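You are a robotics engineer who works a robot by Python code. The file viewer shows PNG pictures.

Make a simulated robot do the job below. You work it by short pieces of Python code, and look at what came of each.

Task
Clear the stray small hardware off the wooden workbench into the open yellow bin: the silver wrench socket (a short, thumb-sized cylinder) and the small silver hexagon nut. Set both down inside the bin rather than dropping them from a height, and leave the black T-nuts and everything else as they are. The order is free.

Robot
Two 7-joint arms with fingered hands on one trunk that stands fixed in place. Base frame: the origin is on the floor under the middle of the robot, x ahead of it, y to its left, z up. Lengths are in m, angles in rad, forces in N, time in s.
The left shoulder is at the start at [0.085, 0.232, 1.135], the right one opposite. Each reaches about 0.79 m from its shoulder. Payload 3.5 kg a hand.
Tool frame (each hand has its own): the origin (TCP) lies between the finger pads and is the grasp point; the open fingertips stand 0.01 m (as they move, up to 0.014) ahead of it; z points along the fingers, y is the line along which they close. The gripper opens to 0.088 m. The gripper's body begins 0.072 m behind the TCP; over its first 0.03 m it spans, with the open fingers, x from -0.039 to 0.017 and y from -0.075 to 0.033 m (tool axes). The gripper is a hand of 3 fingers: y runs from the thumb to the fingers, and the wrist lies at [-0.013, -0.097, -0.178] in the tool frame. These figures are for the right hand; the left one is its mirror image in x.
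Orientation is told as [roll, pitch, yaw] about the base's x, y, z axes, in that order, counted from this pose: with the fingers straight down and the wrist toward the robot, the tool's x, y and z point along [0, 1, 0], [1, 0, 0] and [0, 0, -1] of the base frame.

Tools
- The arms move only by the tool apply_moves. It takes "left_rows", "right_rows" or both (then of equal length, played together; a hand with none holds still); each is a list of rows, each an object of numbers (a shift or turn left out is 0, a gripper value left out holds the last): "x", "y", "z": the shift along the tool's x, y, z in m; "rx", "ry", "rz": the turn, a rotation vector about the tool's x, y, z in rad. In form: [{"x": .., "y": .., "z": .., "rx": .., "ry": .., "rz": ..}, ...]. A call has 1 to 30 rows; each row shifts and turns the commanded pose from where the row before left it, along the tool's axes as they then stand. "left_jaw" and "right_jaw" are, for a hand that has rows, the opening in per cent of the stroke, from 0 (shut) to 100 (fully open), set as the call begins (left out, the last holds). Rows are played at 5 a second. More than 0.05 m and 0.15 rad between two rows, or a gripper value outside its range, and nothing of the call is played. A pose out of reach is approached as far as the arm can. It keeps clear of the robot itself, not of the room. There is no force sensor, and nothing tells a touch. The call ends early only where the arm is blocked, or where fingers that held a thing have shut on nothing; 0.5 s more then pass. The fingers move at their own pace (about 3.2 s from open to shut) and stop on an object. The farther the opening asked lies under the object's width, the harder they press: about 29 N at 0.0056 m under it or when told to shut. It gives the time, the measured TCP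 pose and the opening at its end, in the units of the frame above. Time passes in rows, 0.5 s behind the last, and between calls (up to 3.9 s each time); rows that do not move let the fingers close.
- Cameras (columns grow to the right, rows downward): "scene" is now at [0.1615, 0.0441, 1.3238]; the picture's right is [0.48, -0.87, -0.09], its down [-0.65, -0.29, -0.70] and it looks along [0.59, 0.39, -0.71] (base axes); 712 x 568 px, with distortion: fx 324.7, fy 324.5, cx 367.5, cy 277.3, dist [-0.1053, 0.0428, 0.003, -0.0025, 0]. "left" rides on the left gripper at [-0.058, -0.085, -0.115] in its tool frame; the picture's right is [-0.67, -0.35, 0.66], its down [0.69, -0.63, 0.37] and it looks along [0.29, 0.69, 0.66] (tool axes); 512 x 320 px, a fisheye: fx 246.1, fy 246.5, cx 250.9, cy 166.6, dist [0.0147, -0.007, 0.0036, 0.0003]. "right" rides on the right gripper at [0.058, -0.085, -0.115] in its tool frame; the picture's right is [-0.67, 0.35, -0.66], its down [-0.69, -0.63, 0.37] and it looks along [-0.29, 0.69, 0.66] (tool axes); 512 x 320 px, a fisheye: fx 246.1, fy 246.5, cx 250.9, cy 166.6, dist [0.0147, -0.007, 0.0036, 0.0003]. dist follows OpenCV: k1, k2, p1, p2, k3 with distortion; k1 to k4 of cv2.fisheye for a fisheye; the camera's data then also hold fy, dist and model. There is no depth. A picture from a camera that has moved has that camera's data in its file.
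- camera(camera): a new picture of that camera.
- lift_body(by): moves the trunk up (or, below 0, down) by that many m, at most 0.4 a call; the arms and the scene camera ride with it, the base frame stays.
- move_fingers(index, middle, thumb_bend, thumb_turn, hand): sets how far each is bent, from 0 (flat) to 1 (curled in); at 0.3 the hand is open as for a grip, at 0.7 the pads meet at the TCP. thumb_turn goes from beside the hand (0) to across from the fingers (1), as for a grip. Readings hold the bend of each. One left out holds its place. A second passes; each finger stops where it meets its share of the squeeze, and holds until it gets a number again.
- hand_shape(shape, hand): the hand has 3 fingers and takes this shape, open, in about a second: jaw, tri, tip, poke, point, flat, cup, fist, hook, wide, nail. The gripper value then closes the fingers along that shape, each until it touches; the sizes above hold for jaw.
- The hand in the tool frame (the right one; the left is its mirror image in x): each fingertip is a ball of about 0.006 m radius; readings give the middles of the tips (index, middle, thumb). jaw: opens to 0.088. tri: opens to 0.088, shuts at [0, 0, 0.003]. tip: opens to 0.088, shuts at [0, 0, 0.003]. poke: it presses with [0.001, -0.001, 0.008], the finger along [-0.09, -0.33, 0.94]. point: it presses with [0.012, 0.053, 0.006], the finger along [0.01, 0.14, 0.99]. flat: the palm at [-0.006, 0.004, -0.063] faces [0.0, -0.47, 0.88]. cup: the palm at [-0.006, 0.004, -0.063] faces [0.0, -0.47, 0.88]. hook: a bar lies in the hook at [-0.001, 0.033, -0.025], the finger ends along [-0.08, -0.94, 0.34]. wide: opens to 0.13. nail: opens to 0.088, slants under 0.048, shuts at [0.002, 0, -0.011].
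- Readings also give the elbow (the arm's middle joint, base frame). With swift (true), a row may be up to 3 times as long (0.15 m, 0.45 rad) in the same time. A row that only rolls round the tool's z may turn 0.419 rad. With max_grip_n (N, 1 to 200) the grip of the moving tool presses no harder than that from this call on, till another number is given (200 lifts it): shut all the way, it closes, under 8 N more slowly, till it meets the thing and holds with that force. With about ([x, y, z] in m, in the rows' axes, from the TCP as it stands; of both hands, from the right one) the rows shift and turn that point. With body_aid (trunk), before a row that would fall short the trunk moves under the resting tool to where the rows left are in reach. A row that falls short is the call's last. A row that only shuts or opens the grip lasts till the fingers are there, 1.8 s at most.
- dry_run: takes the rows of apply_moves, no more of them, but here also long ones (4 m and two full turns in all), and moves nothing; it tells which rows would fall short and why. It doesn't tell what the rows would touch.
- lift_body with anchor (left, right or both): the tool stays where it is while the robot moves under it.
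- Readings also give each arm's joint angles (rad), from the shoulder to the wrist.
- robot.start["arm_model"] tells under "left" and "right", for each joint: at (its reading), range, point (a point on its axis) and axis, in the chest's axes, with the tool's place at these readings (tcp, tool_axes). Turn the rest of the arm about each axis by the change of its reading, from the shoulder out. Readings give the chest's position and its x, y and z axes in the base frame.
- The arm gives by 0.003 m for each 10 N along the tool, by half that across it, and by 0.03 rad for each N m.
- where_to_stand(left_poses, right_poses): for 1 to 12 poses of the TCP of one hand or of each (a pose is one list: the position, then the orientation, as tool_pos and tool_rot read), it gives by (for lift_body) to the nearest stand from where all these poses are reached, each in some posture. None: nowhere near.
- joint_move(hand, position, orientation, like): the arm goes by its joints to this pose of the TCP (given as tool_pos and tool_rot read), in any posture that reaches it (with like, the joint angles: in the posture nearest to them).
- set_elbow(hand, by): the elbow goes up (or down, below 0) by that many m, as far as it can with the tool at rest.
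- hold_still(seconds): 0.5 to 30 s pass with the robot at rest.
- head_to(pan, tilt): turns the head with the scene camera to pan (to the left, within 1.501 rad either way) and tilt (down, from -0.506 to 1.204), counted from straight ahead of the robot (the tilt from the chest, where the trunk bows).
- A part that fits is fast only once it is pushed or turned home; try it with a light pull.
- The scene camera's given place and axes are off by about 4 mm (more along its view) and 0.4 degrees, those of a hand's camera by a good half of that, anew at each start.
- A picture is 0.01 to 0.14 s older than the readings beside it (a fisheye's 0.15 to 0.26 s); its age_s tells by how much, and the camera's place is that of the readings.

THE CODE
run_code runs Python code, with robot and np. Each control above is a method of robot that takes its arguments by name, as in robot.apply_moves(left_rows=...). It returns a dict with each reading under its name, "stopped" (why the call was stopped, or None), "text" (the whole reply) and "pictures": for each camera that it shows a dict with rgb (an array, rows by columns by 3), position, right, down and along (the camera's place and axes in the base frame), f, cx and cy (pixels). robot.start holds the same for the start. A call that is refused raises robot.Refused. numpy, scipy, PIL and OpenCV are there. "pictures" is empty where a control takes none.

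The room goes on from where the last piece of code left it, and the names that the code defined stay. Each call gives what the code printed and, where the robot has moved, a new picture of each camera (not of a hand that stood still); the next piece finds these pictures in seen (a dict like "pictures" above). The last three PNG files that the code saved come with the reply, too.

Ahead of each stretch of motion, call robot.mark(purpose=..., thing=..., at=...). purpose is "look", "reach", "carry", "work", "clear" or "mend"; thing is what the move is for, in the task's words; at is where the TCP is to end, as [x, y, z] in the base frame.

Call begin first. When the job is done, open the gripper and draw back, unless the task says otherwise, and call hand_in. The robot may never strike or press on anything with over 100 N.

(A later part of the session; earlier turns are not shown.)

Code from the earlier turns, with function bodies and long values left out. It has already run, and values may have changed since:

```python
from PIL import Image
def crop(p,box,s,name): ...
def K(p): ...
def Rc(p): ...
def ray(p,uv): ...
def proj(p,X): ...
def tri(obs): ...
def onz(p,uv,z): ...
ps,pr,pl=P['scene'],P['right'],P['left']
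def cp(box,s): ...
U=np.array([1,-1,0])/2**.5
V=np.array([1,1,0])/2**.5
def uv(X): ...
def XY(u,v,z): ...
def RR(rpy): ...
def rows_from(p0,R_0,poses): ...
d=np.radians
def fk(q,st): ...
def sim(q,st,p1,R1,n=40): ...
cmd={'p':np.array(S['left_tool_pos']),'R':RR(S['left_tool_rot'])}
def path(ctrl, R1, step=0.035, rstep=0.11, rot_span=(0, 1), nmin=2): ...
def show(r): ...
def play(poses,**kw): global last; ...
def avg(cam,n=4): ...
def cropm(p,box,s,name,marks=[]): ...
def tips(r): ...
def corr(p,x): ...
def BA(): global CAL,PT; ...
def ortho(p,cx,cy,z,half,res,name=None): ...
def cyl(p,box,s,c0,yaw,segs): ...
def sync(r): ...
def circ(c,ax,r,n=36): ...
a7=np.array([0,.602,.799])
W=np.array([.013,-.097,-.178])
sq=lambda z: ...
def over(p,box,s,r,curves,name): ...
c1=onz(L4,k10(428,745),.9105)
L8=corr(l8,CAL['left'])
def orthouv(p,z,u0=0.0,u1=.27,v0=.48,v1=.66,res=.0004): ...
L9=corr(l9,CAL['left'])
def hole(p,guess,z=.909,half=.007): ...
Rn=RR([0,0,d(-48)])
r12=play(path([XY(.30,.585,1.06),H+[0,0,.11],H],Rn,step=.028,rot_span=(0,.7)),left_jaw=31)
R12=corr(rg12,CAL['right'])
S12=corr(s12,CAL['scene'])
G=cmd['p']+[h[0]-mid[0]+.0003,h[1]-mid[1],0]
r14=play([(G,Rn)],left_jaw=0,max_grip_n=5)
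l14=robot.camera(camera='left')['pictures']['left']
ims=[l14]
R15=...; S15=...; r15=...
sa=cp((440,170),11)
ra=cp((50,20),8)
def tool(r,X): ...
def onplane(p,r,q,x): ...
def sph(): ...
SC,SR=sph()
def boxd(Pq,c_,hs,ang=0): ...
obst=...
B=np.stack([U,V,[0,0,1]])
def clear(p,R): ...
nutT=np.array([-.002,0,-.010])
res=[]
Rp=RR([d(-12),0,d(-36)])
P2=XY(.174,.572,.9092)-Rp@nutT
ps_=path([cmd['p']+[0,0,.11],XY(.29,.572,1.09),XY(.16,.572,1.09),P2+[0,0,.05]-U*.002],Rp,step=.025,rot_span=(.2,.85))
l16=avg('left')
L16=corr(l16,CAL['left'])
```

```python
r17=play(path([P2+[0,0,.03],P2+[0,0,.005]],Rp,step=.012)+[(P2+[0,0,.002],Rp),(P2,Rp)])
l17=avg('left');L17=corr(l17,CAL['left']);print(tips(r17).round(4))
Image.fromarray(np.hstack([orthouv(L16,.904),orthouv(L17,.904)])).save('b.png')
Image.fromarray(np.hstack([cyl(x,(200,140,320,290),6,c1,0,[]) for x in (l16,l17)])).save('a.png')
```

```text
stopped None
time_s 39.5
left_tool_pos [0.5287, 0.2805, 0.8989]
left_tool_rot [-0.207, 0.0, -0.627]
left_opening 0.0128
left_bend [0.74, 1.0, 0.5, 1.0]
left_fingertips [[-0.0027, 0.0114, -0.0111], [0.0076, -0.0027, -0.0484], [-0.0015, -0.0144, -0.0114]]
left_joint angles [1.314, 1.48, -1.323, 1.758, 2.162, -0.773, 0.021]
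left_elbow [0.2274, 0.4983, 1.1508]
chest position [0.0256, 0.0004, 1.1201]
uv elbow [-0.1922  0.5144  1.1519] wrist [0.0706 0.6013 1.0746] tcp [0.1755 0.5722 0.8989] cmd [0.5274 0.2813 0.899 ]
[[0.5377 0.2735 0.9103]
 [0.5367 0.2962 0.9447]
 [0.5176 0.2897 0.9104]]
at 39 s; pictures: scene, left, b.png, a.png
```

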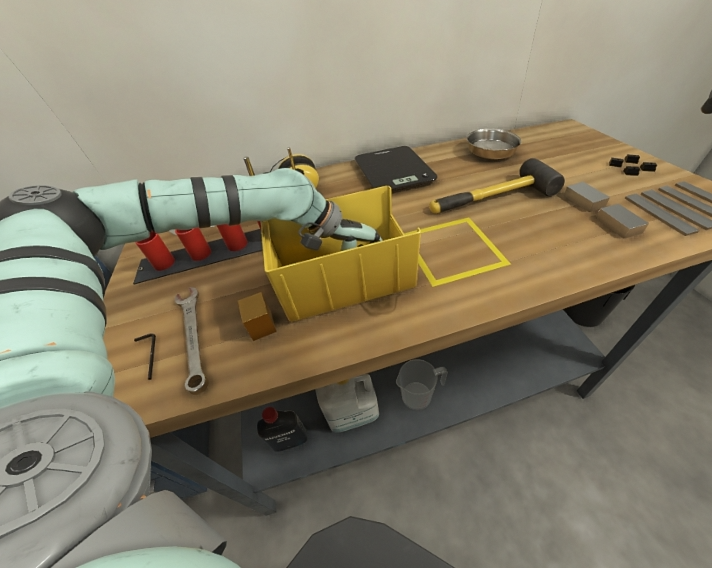

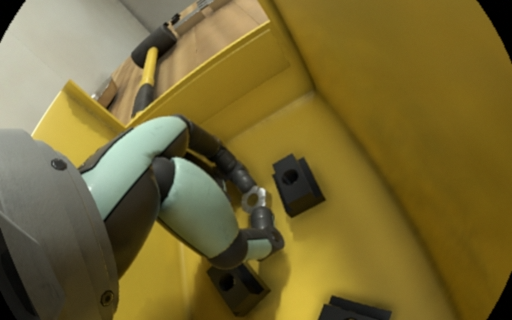

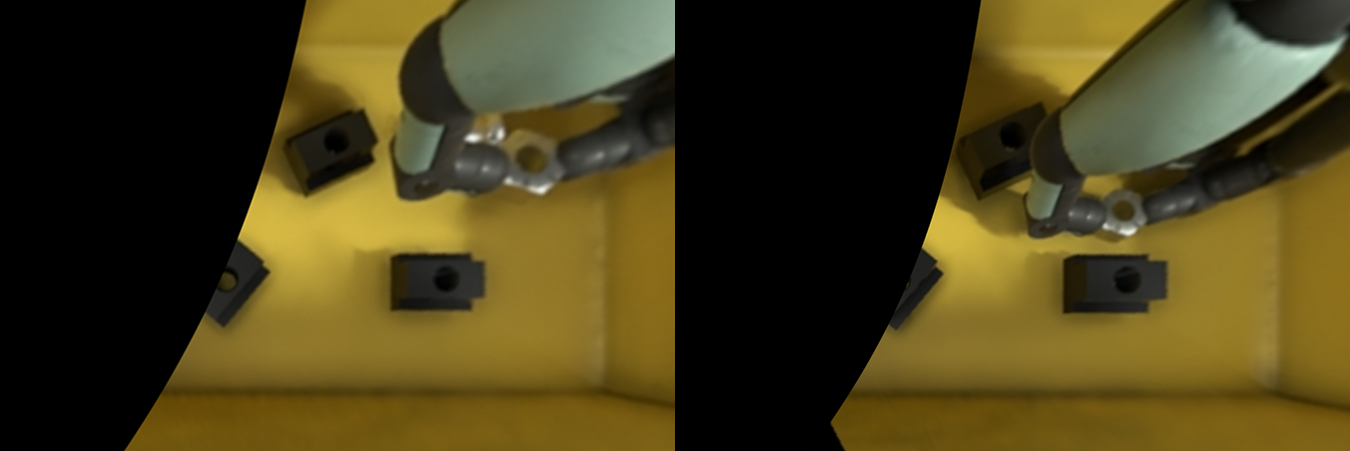

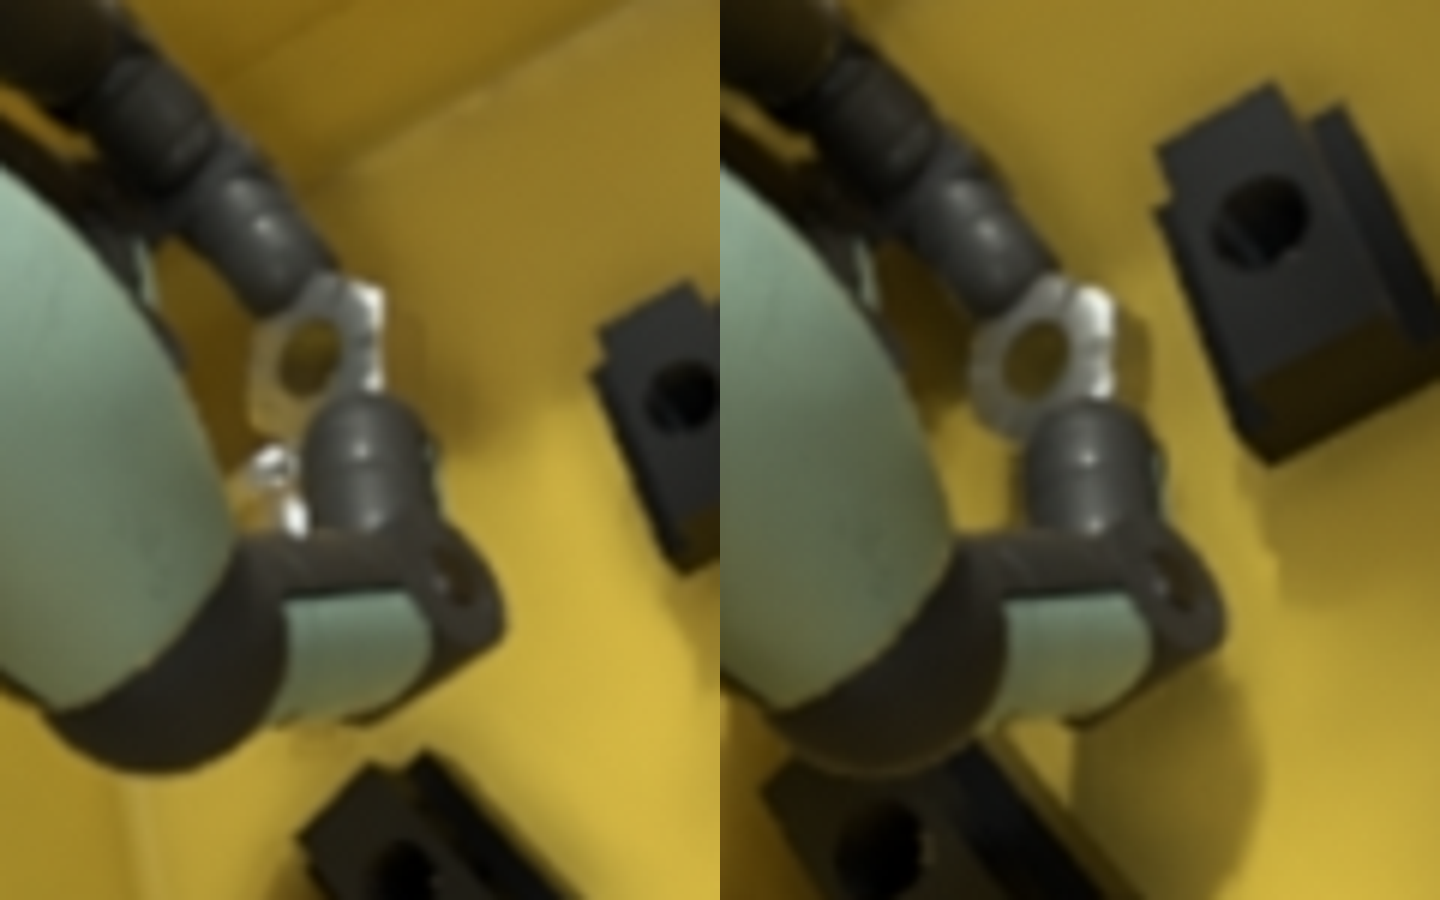

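```python
E=XY(.165,.565,1.12)
robot.mark(purpose='clear',thing='small silver hexagon nut',at=E.tolist())
r18=play([(P2,Rp)],left_jaw=29)
if r18['left_opening']>.022:
    r19=play([(P2+[0,0,.005],Rp),(P2+[0,0,.014],Rp)]+path([P2+[0,0,.12]-U*.002,E],Rp,step=.03))
    l19=avg('left');L19=corr(l19,CAL['left']);s19=avg('scene')
    Image.fromarray(np.hstack([orthouv(L8,.91),orthouv(L19,.91)])).save('b.png')
    Image.fromarray(np.vstack([ps['rgb'][100:420],s19['rgb'][100:420]])).resize((1424,1280),Image.BICUBIC).save('c.png')
    cropm(L19,(260,150,450,320),5,'a.png')
```

```text
stopped None
time_s 41.0
left_tool_pos [0.5285, 0.2802, 0.8984]
left_tool_rot [-0.207, 0.001, -0.627]
left_opening 0.0284
left_bend [0.7, 0.93, 0.46, 1.0]
left_fingertips [[-0.0024, 0.0179, -0.0107], [0.0068, -0.0046, -0.0407], [-0.0016, -0.0222, -0.0118]]
left_joint angles [1.314, 1.48, -1.325, 1.759, 2.159, -0.773, 0.024]
left_elbow [0.2274, 0.4983, 1.1508]
chest position [0.0259, 0.0004, 1.12]
uv elbow [-0.192   0.5147  1.1517] wrist [0.0706 0.6012 1.0737] tcp [0.1756 0.5718 0.8984] cmd [0.5274 0.2813 0.899 ]
stopped None
time_s 43.9
left_tool_pos [0.5165, 0.282, 1.1192]
left_tool_rot [-0.207, 0.0, -0.627]
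left_opening 0.0251
left_bend [0.7, 0.93, 0.5, 1.0]
left_fingertips [[-0.0009, 0.0181, -0.0104], [0.008, -0.0041, -0.0389], [-0.001, -0.0191, -0.012]]
left_joint angles [1.74, 1.587, -1.203, 1.684, 2.512, -1.372, 0.344]
left_elbow [0.2129, 0.4948, 1.2207]
chest position [0.0256, 0.0018, 1.119]
uv elbow [-0.2017  0.498   1.2219] wrist [0.0598 0.5928 1.2942] tcp [0.1658 0.5646 1.1192] cmd [0.5162 0.2828 1.12  ]
at 44 s; pictures: scene, left, b.png, c.png, a.png
```

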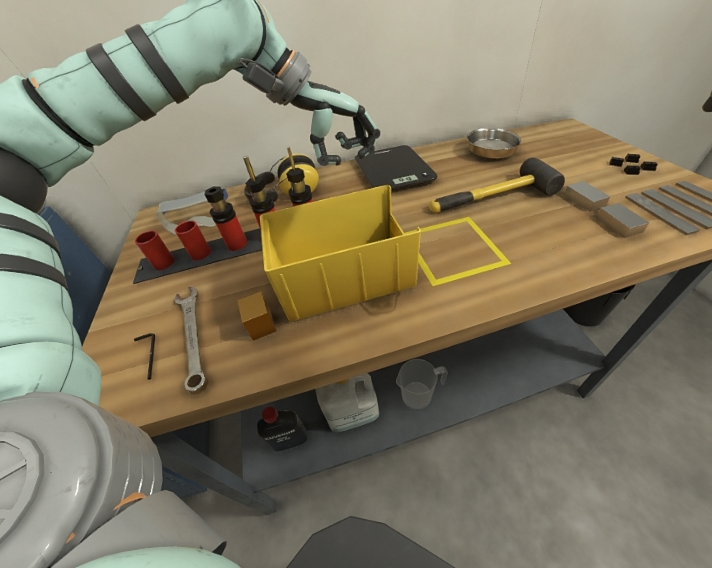

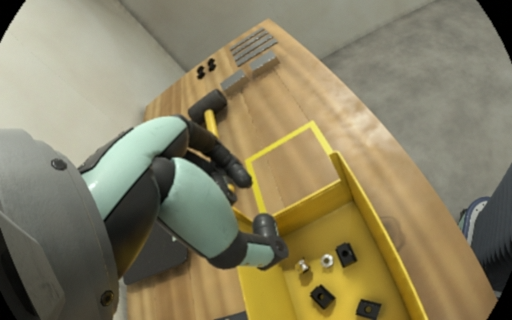

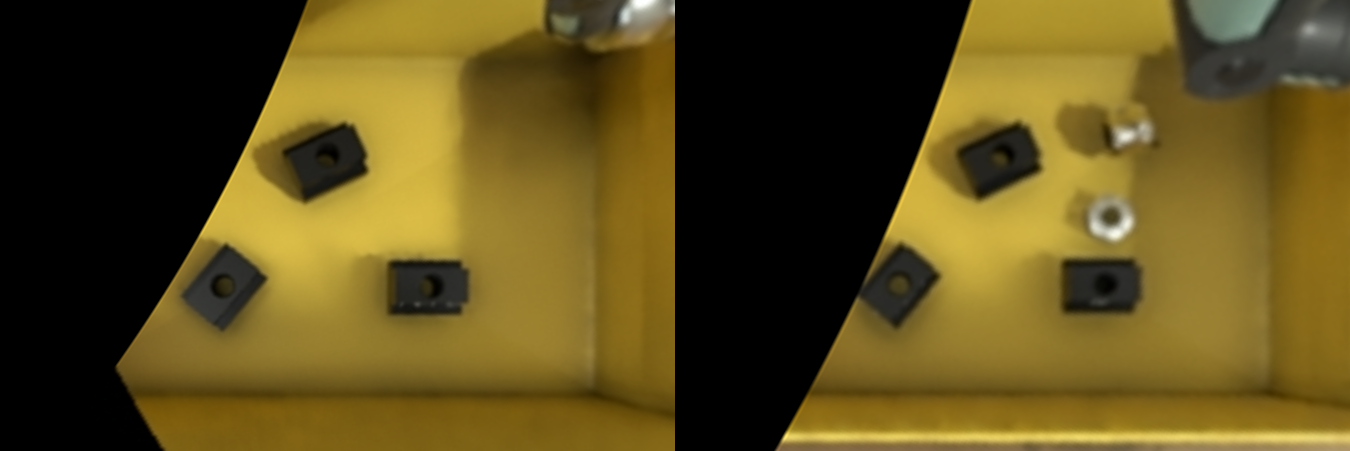

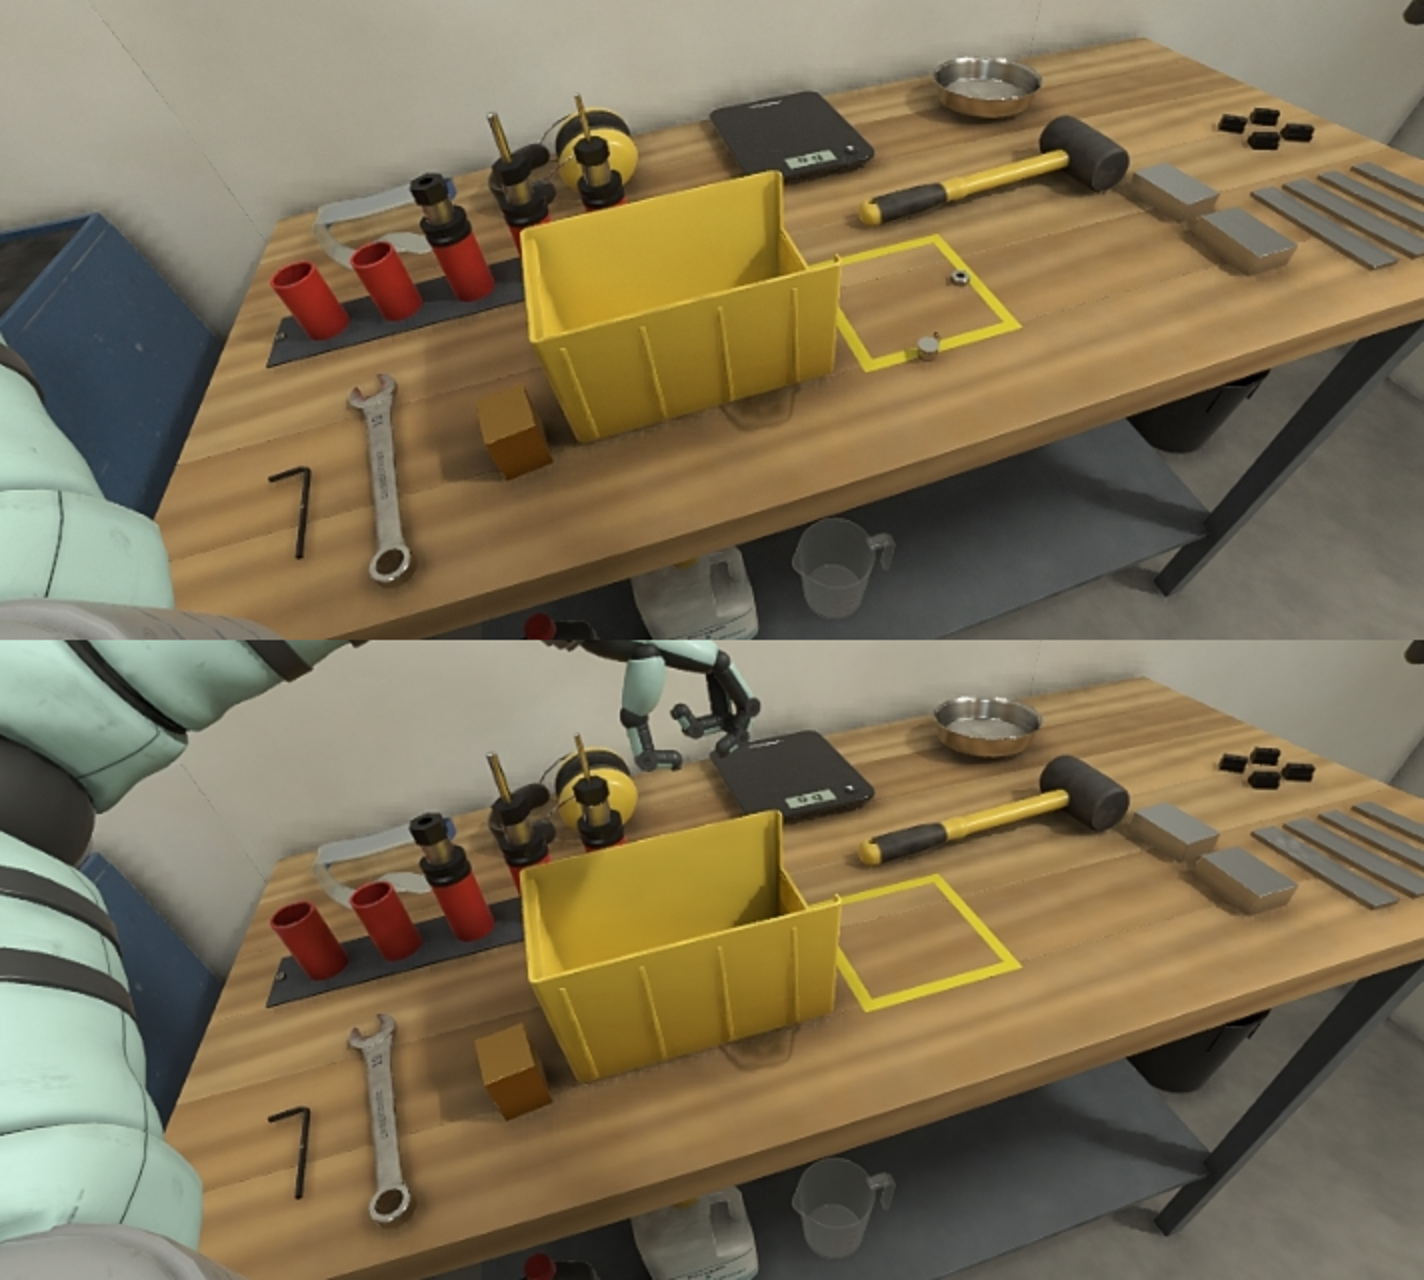

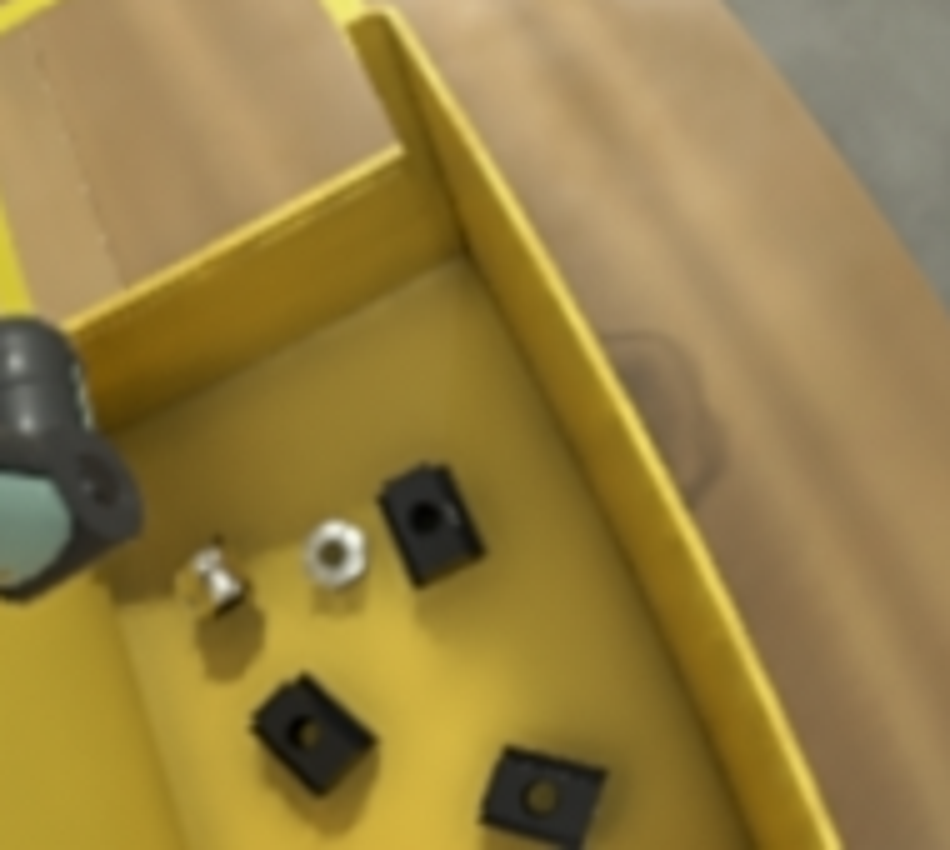

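```python
E2=XY(.15,.54,1.17)
robot.mark(purpose='clear',thing='open yellow bin',at=E2.tolist())
r20=play(path([E2],Rp,step=.011),left_jaw=100)
l20=avg('left');L20=corr(l20,CAL['left'])
Image.fromarray(np.hstack([orthouv(L19,.912),orthouv(L20,.912)])).save('b.png')
```

```text
stopped None
time_s 45.7
left_tool_pos [0.4862, 0.2726, 1.1694]
left_tool_rot [-0.207, 0.0, -0.627]
left_opening 0.0816
left_bend [0.31, 0.93, 0.33, 0.97]
left_fingertips [[0.0001, 0.0475, 0.0015], [0.008, -0.0041, -0.0389], [-0.0001, -0.0493, 0.0015]]
left_joint angles [1.843, 1.621, -1.162, 1.714, 2.59, -1.51, 0.48]
left_elbow [0.1979, 0.4962, 1.2367]
chest position [0.0256, 0.0018, 1.119]
uv elbow [-0.2101  0.4899  1.236 ] wrist [0.0451 0.5668 1.3435] tcp [0.151  0.5366 1.1694] cmd [0.4879 0.2758 1.17  ]
at 46 s; pictures: scene, left, b.png
```

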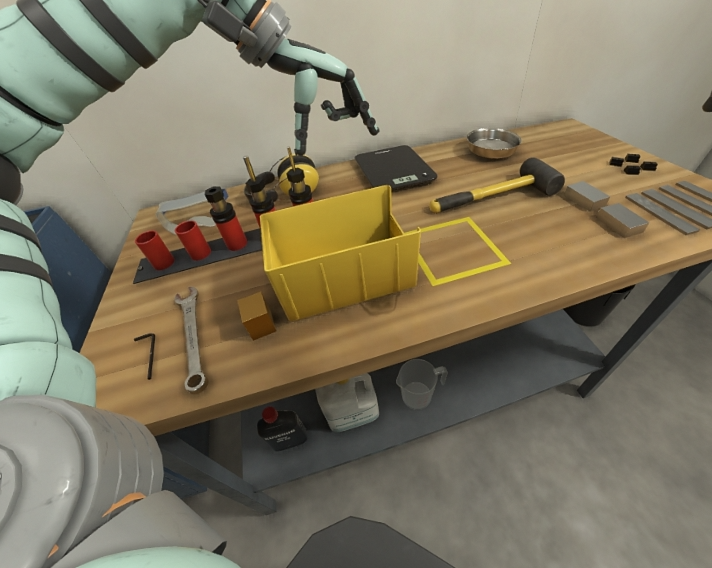

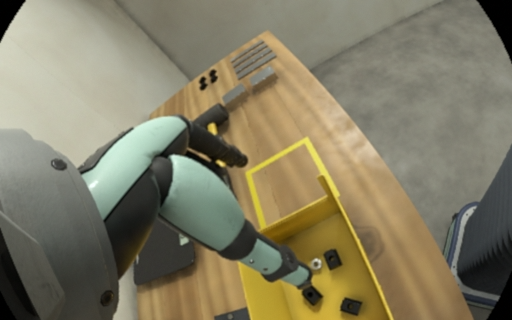

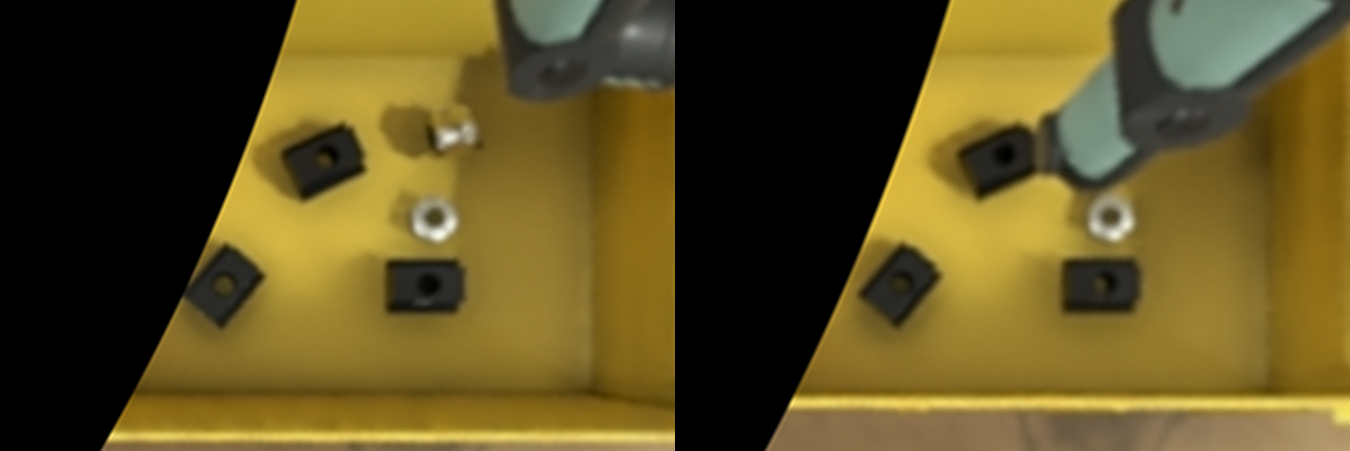

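```python
Ra=corr(avg('right'),CAL['right']);robot.hold_still(seconds=1);Rb_=corr(avg('right'),CAL['right'])
Image.fromarray(np.hstack([orthouv(Ra,.913),orthouv(Rb_,.913)])).save('b.png')
```

```text
at 50 s; pictures: scene, b.png
```

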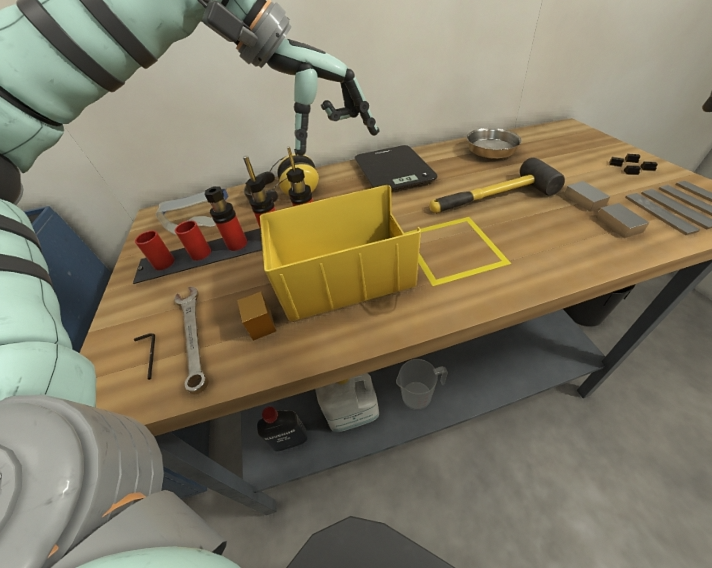

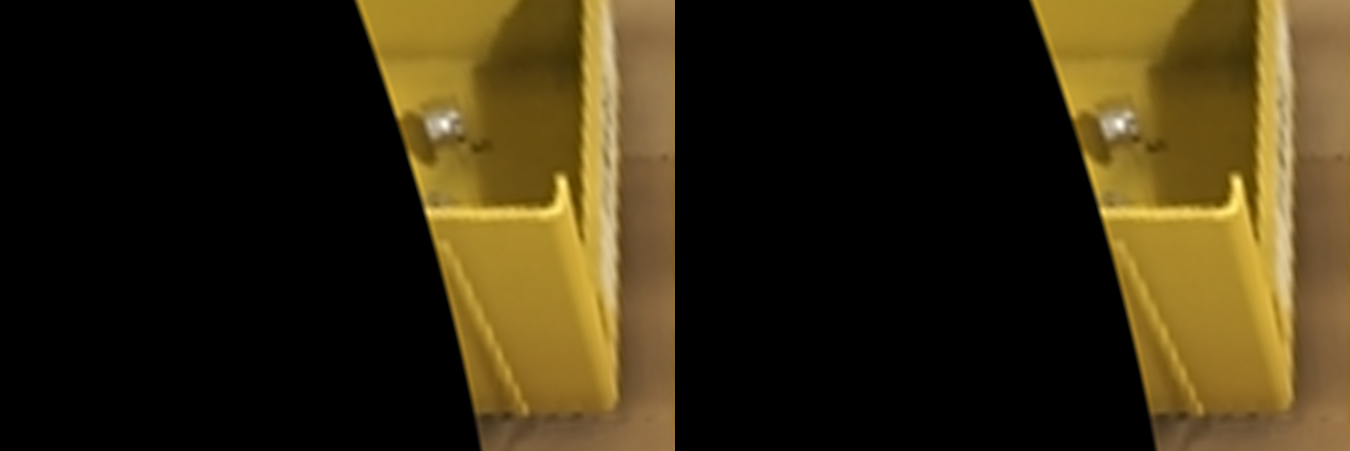

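Request:
hand_in()

```text
Handed in.
```

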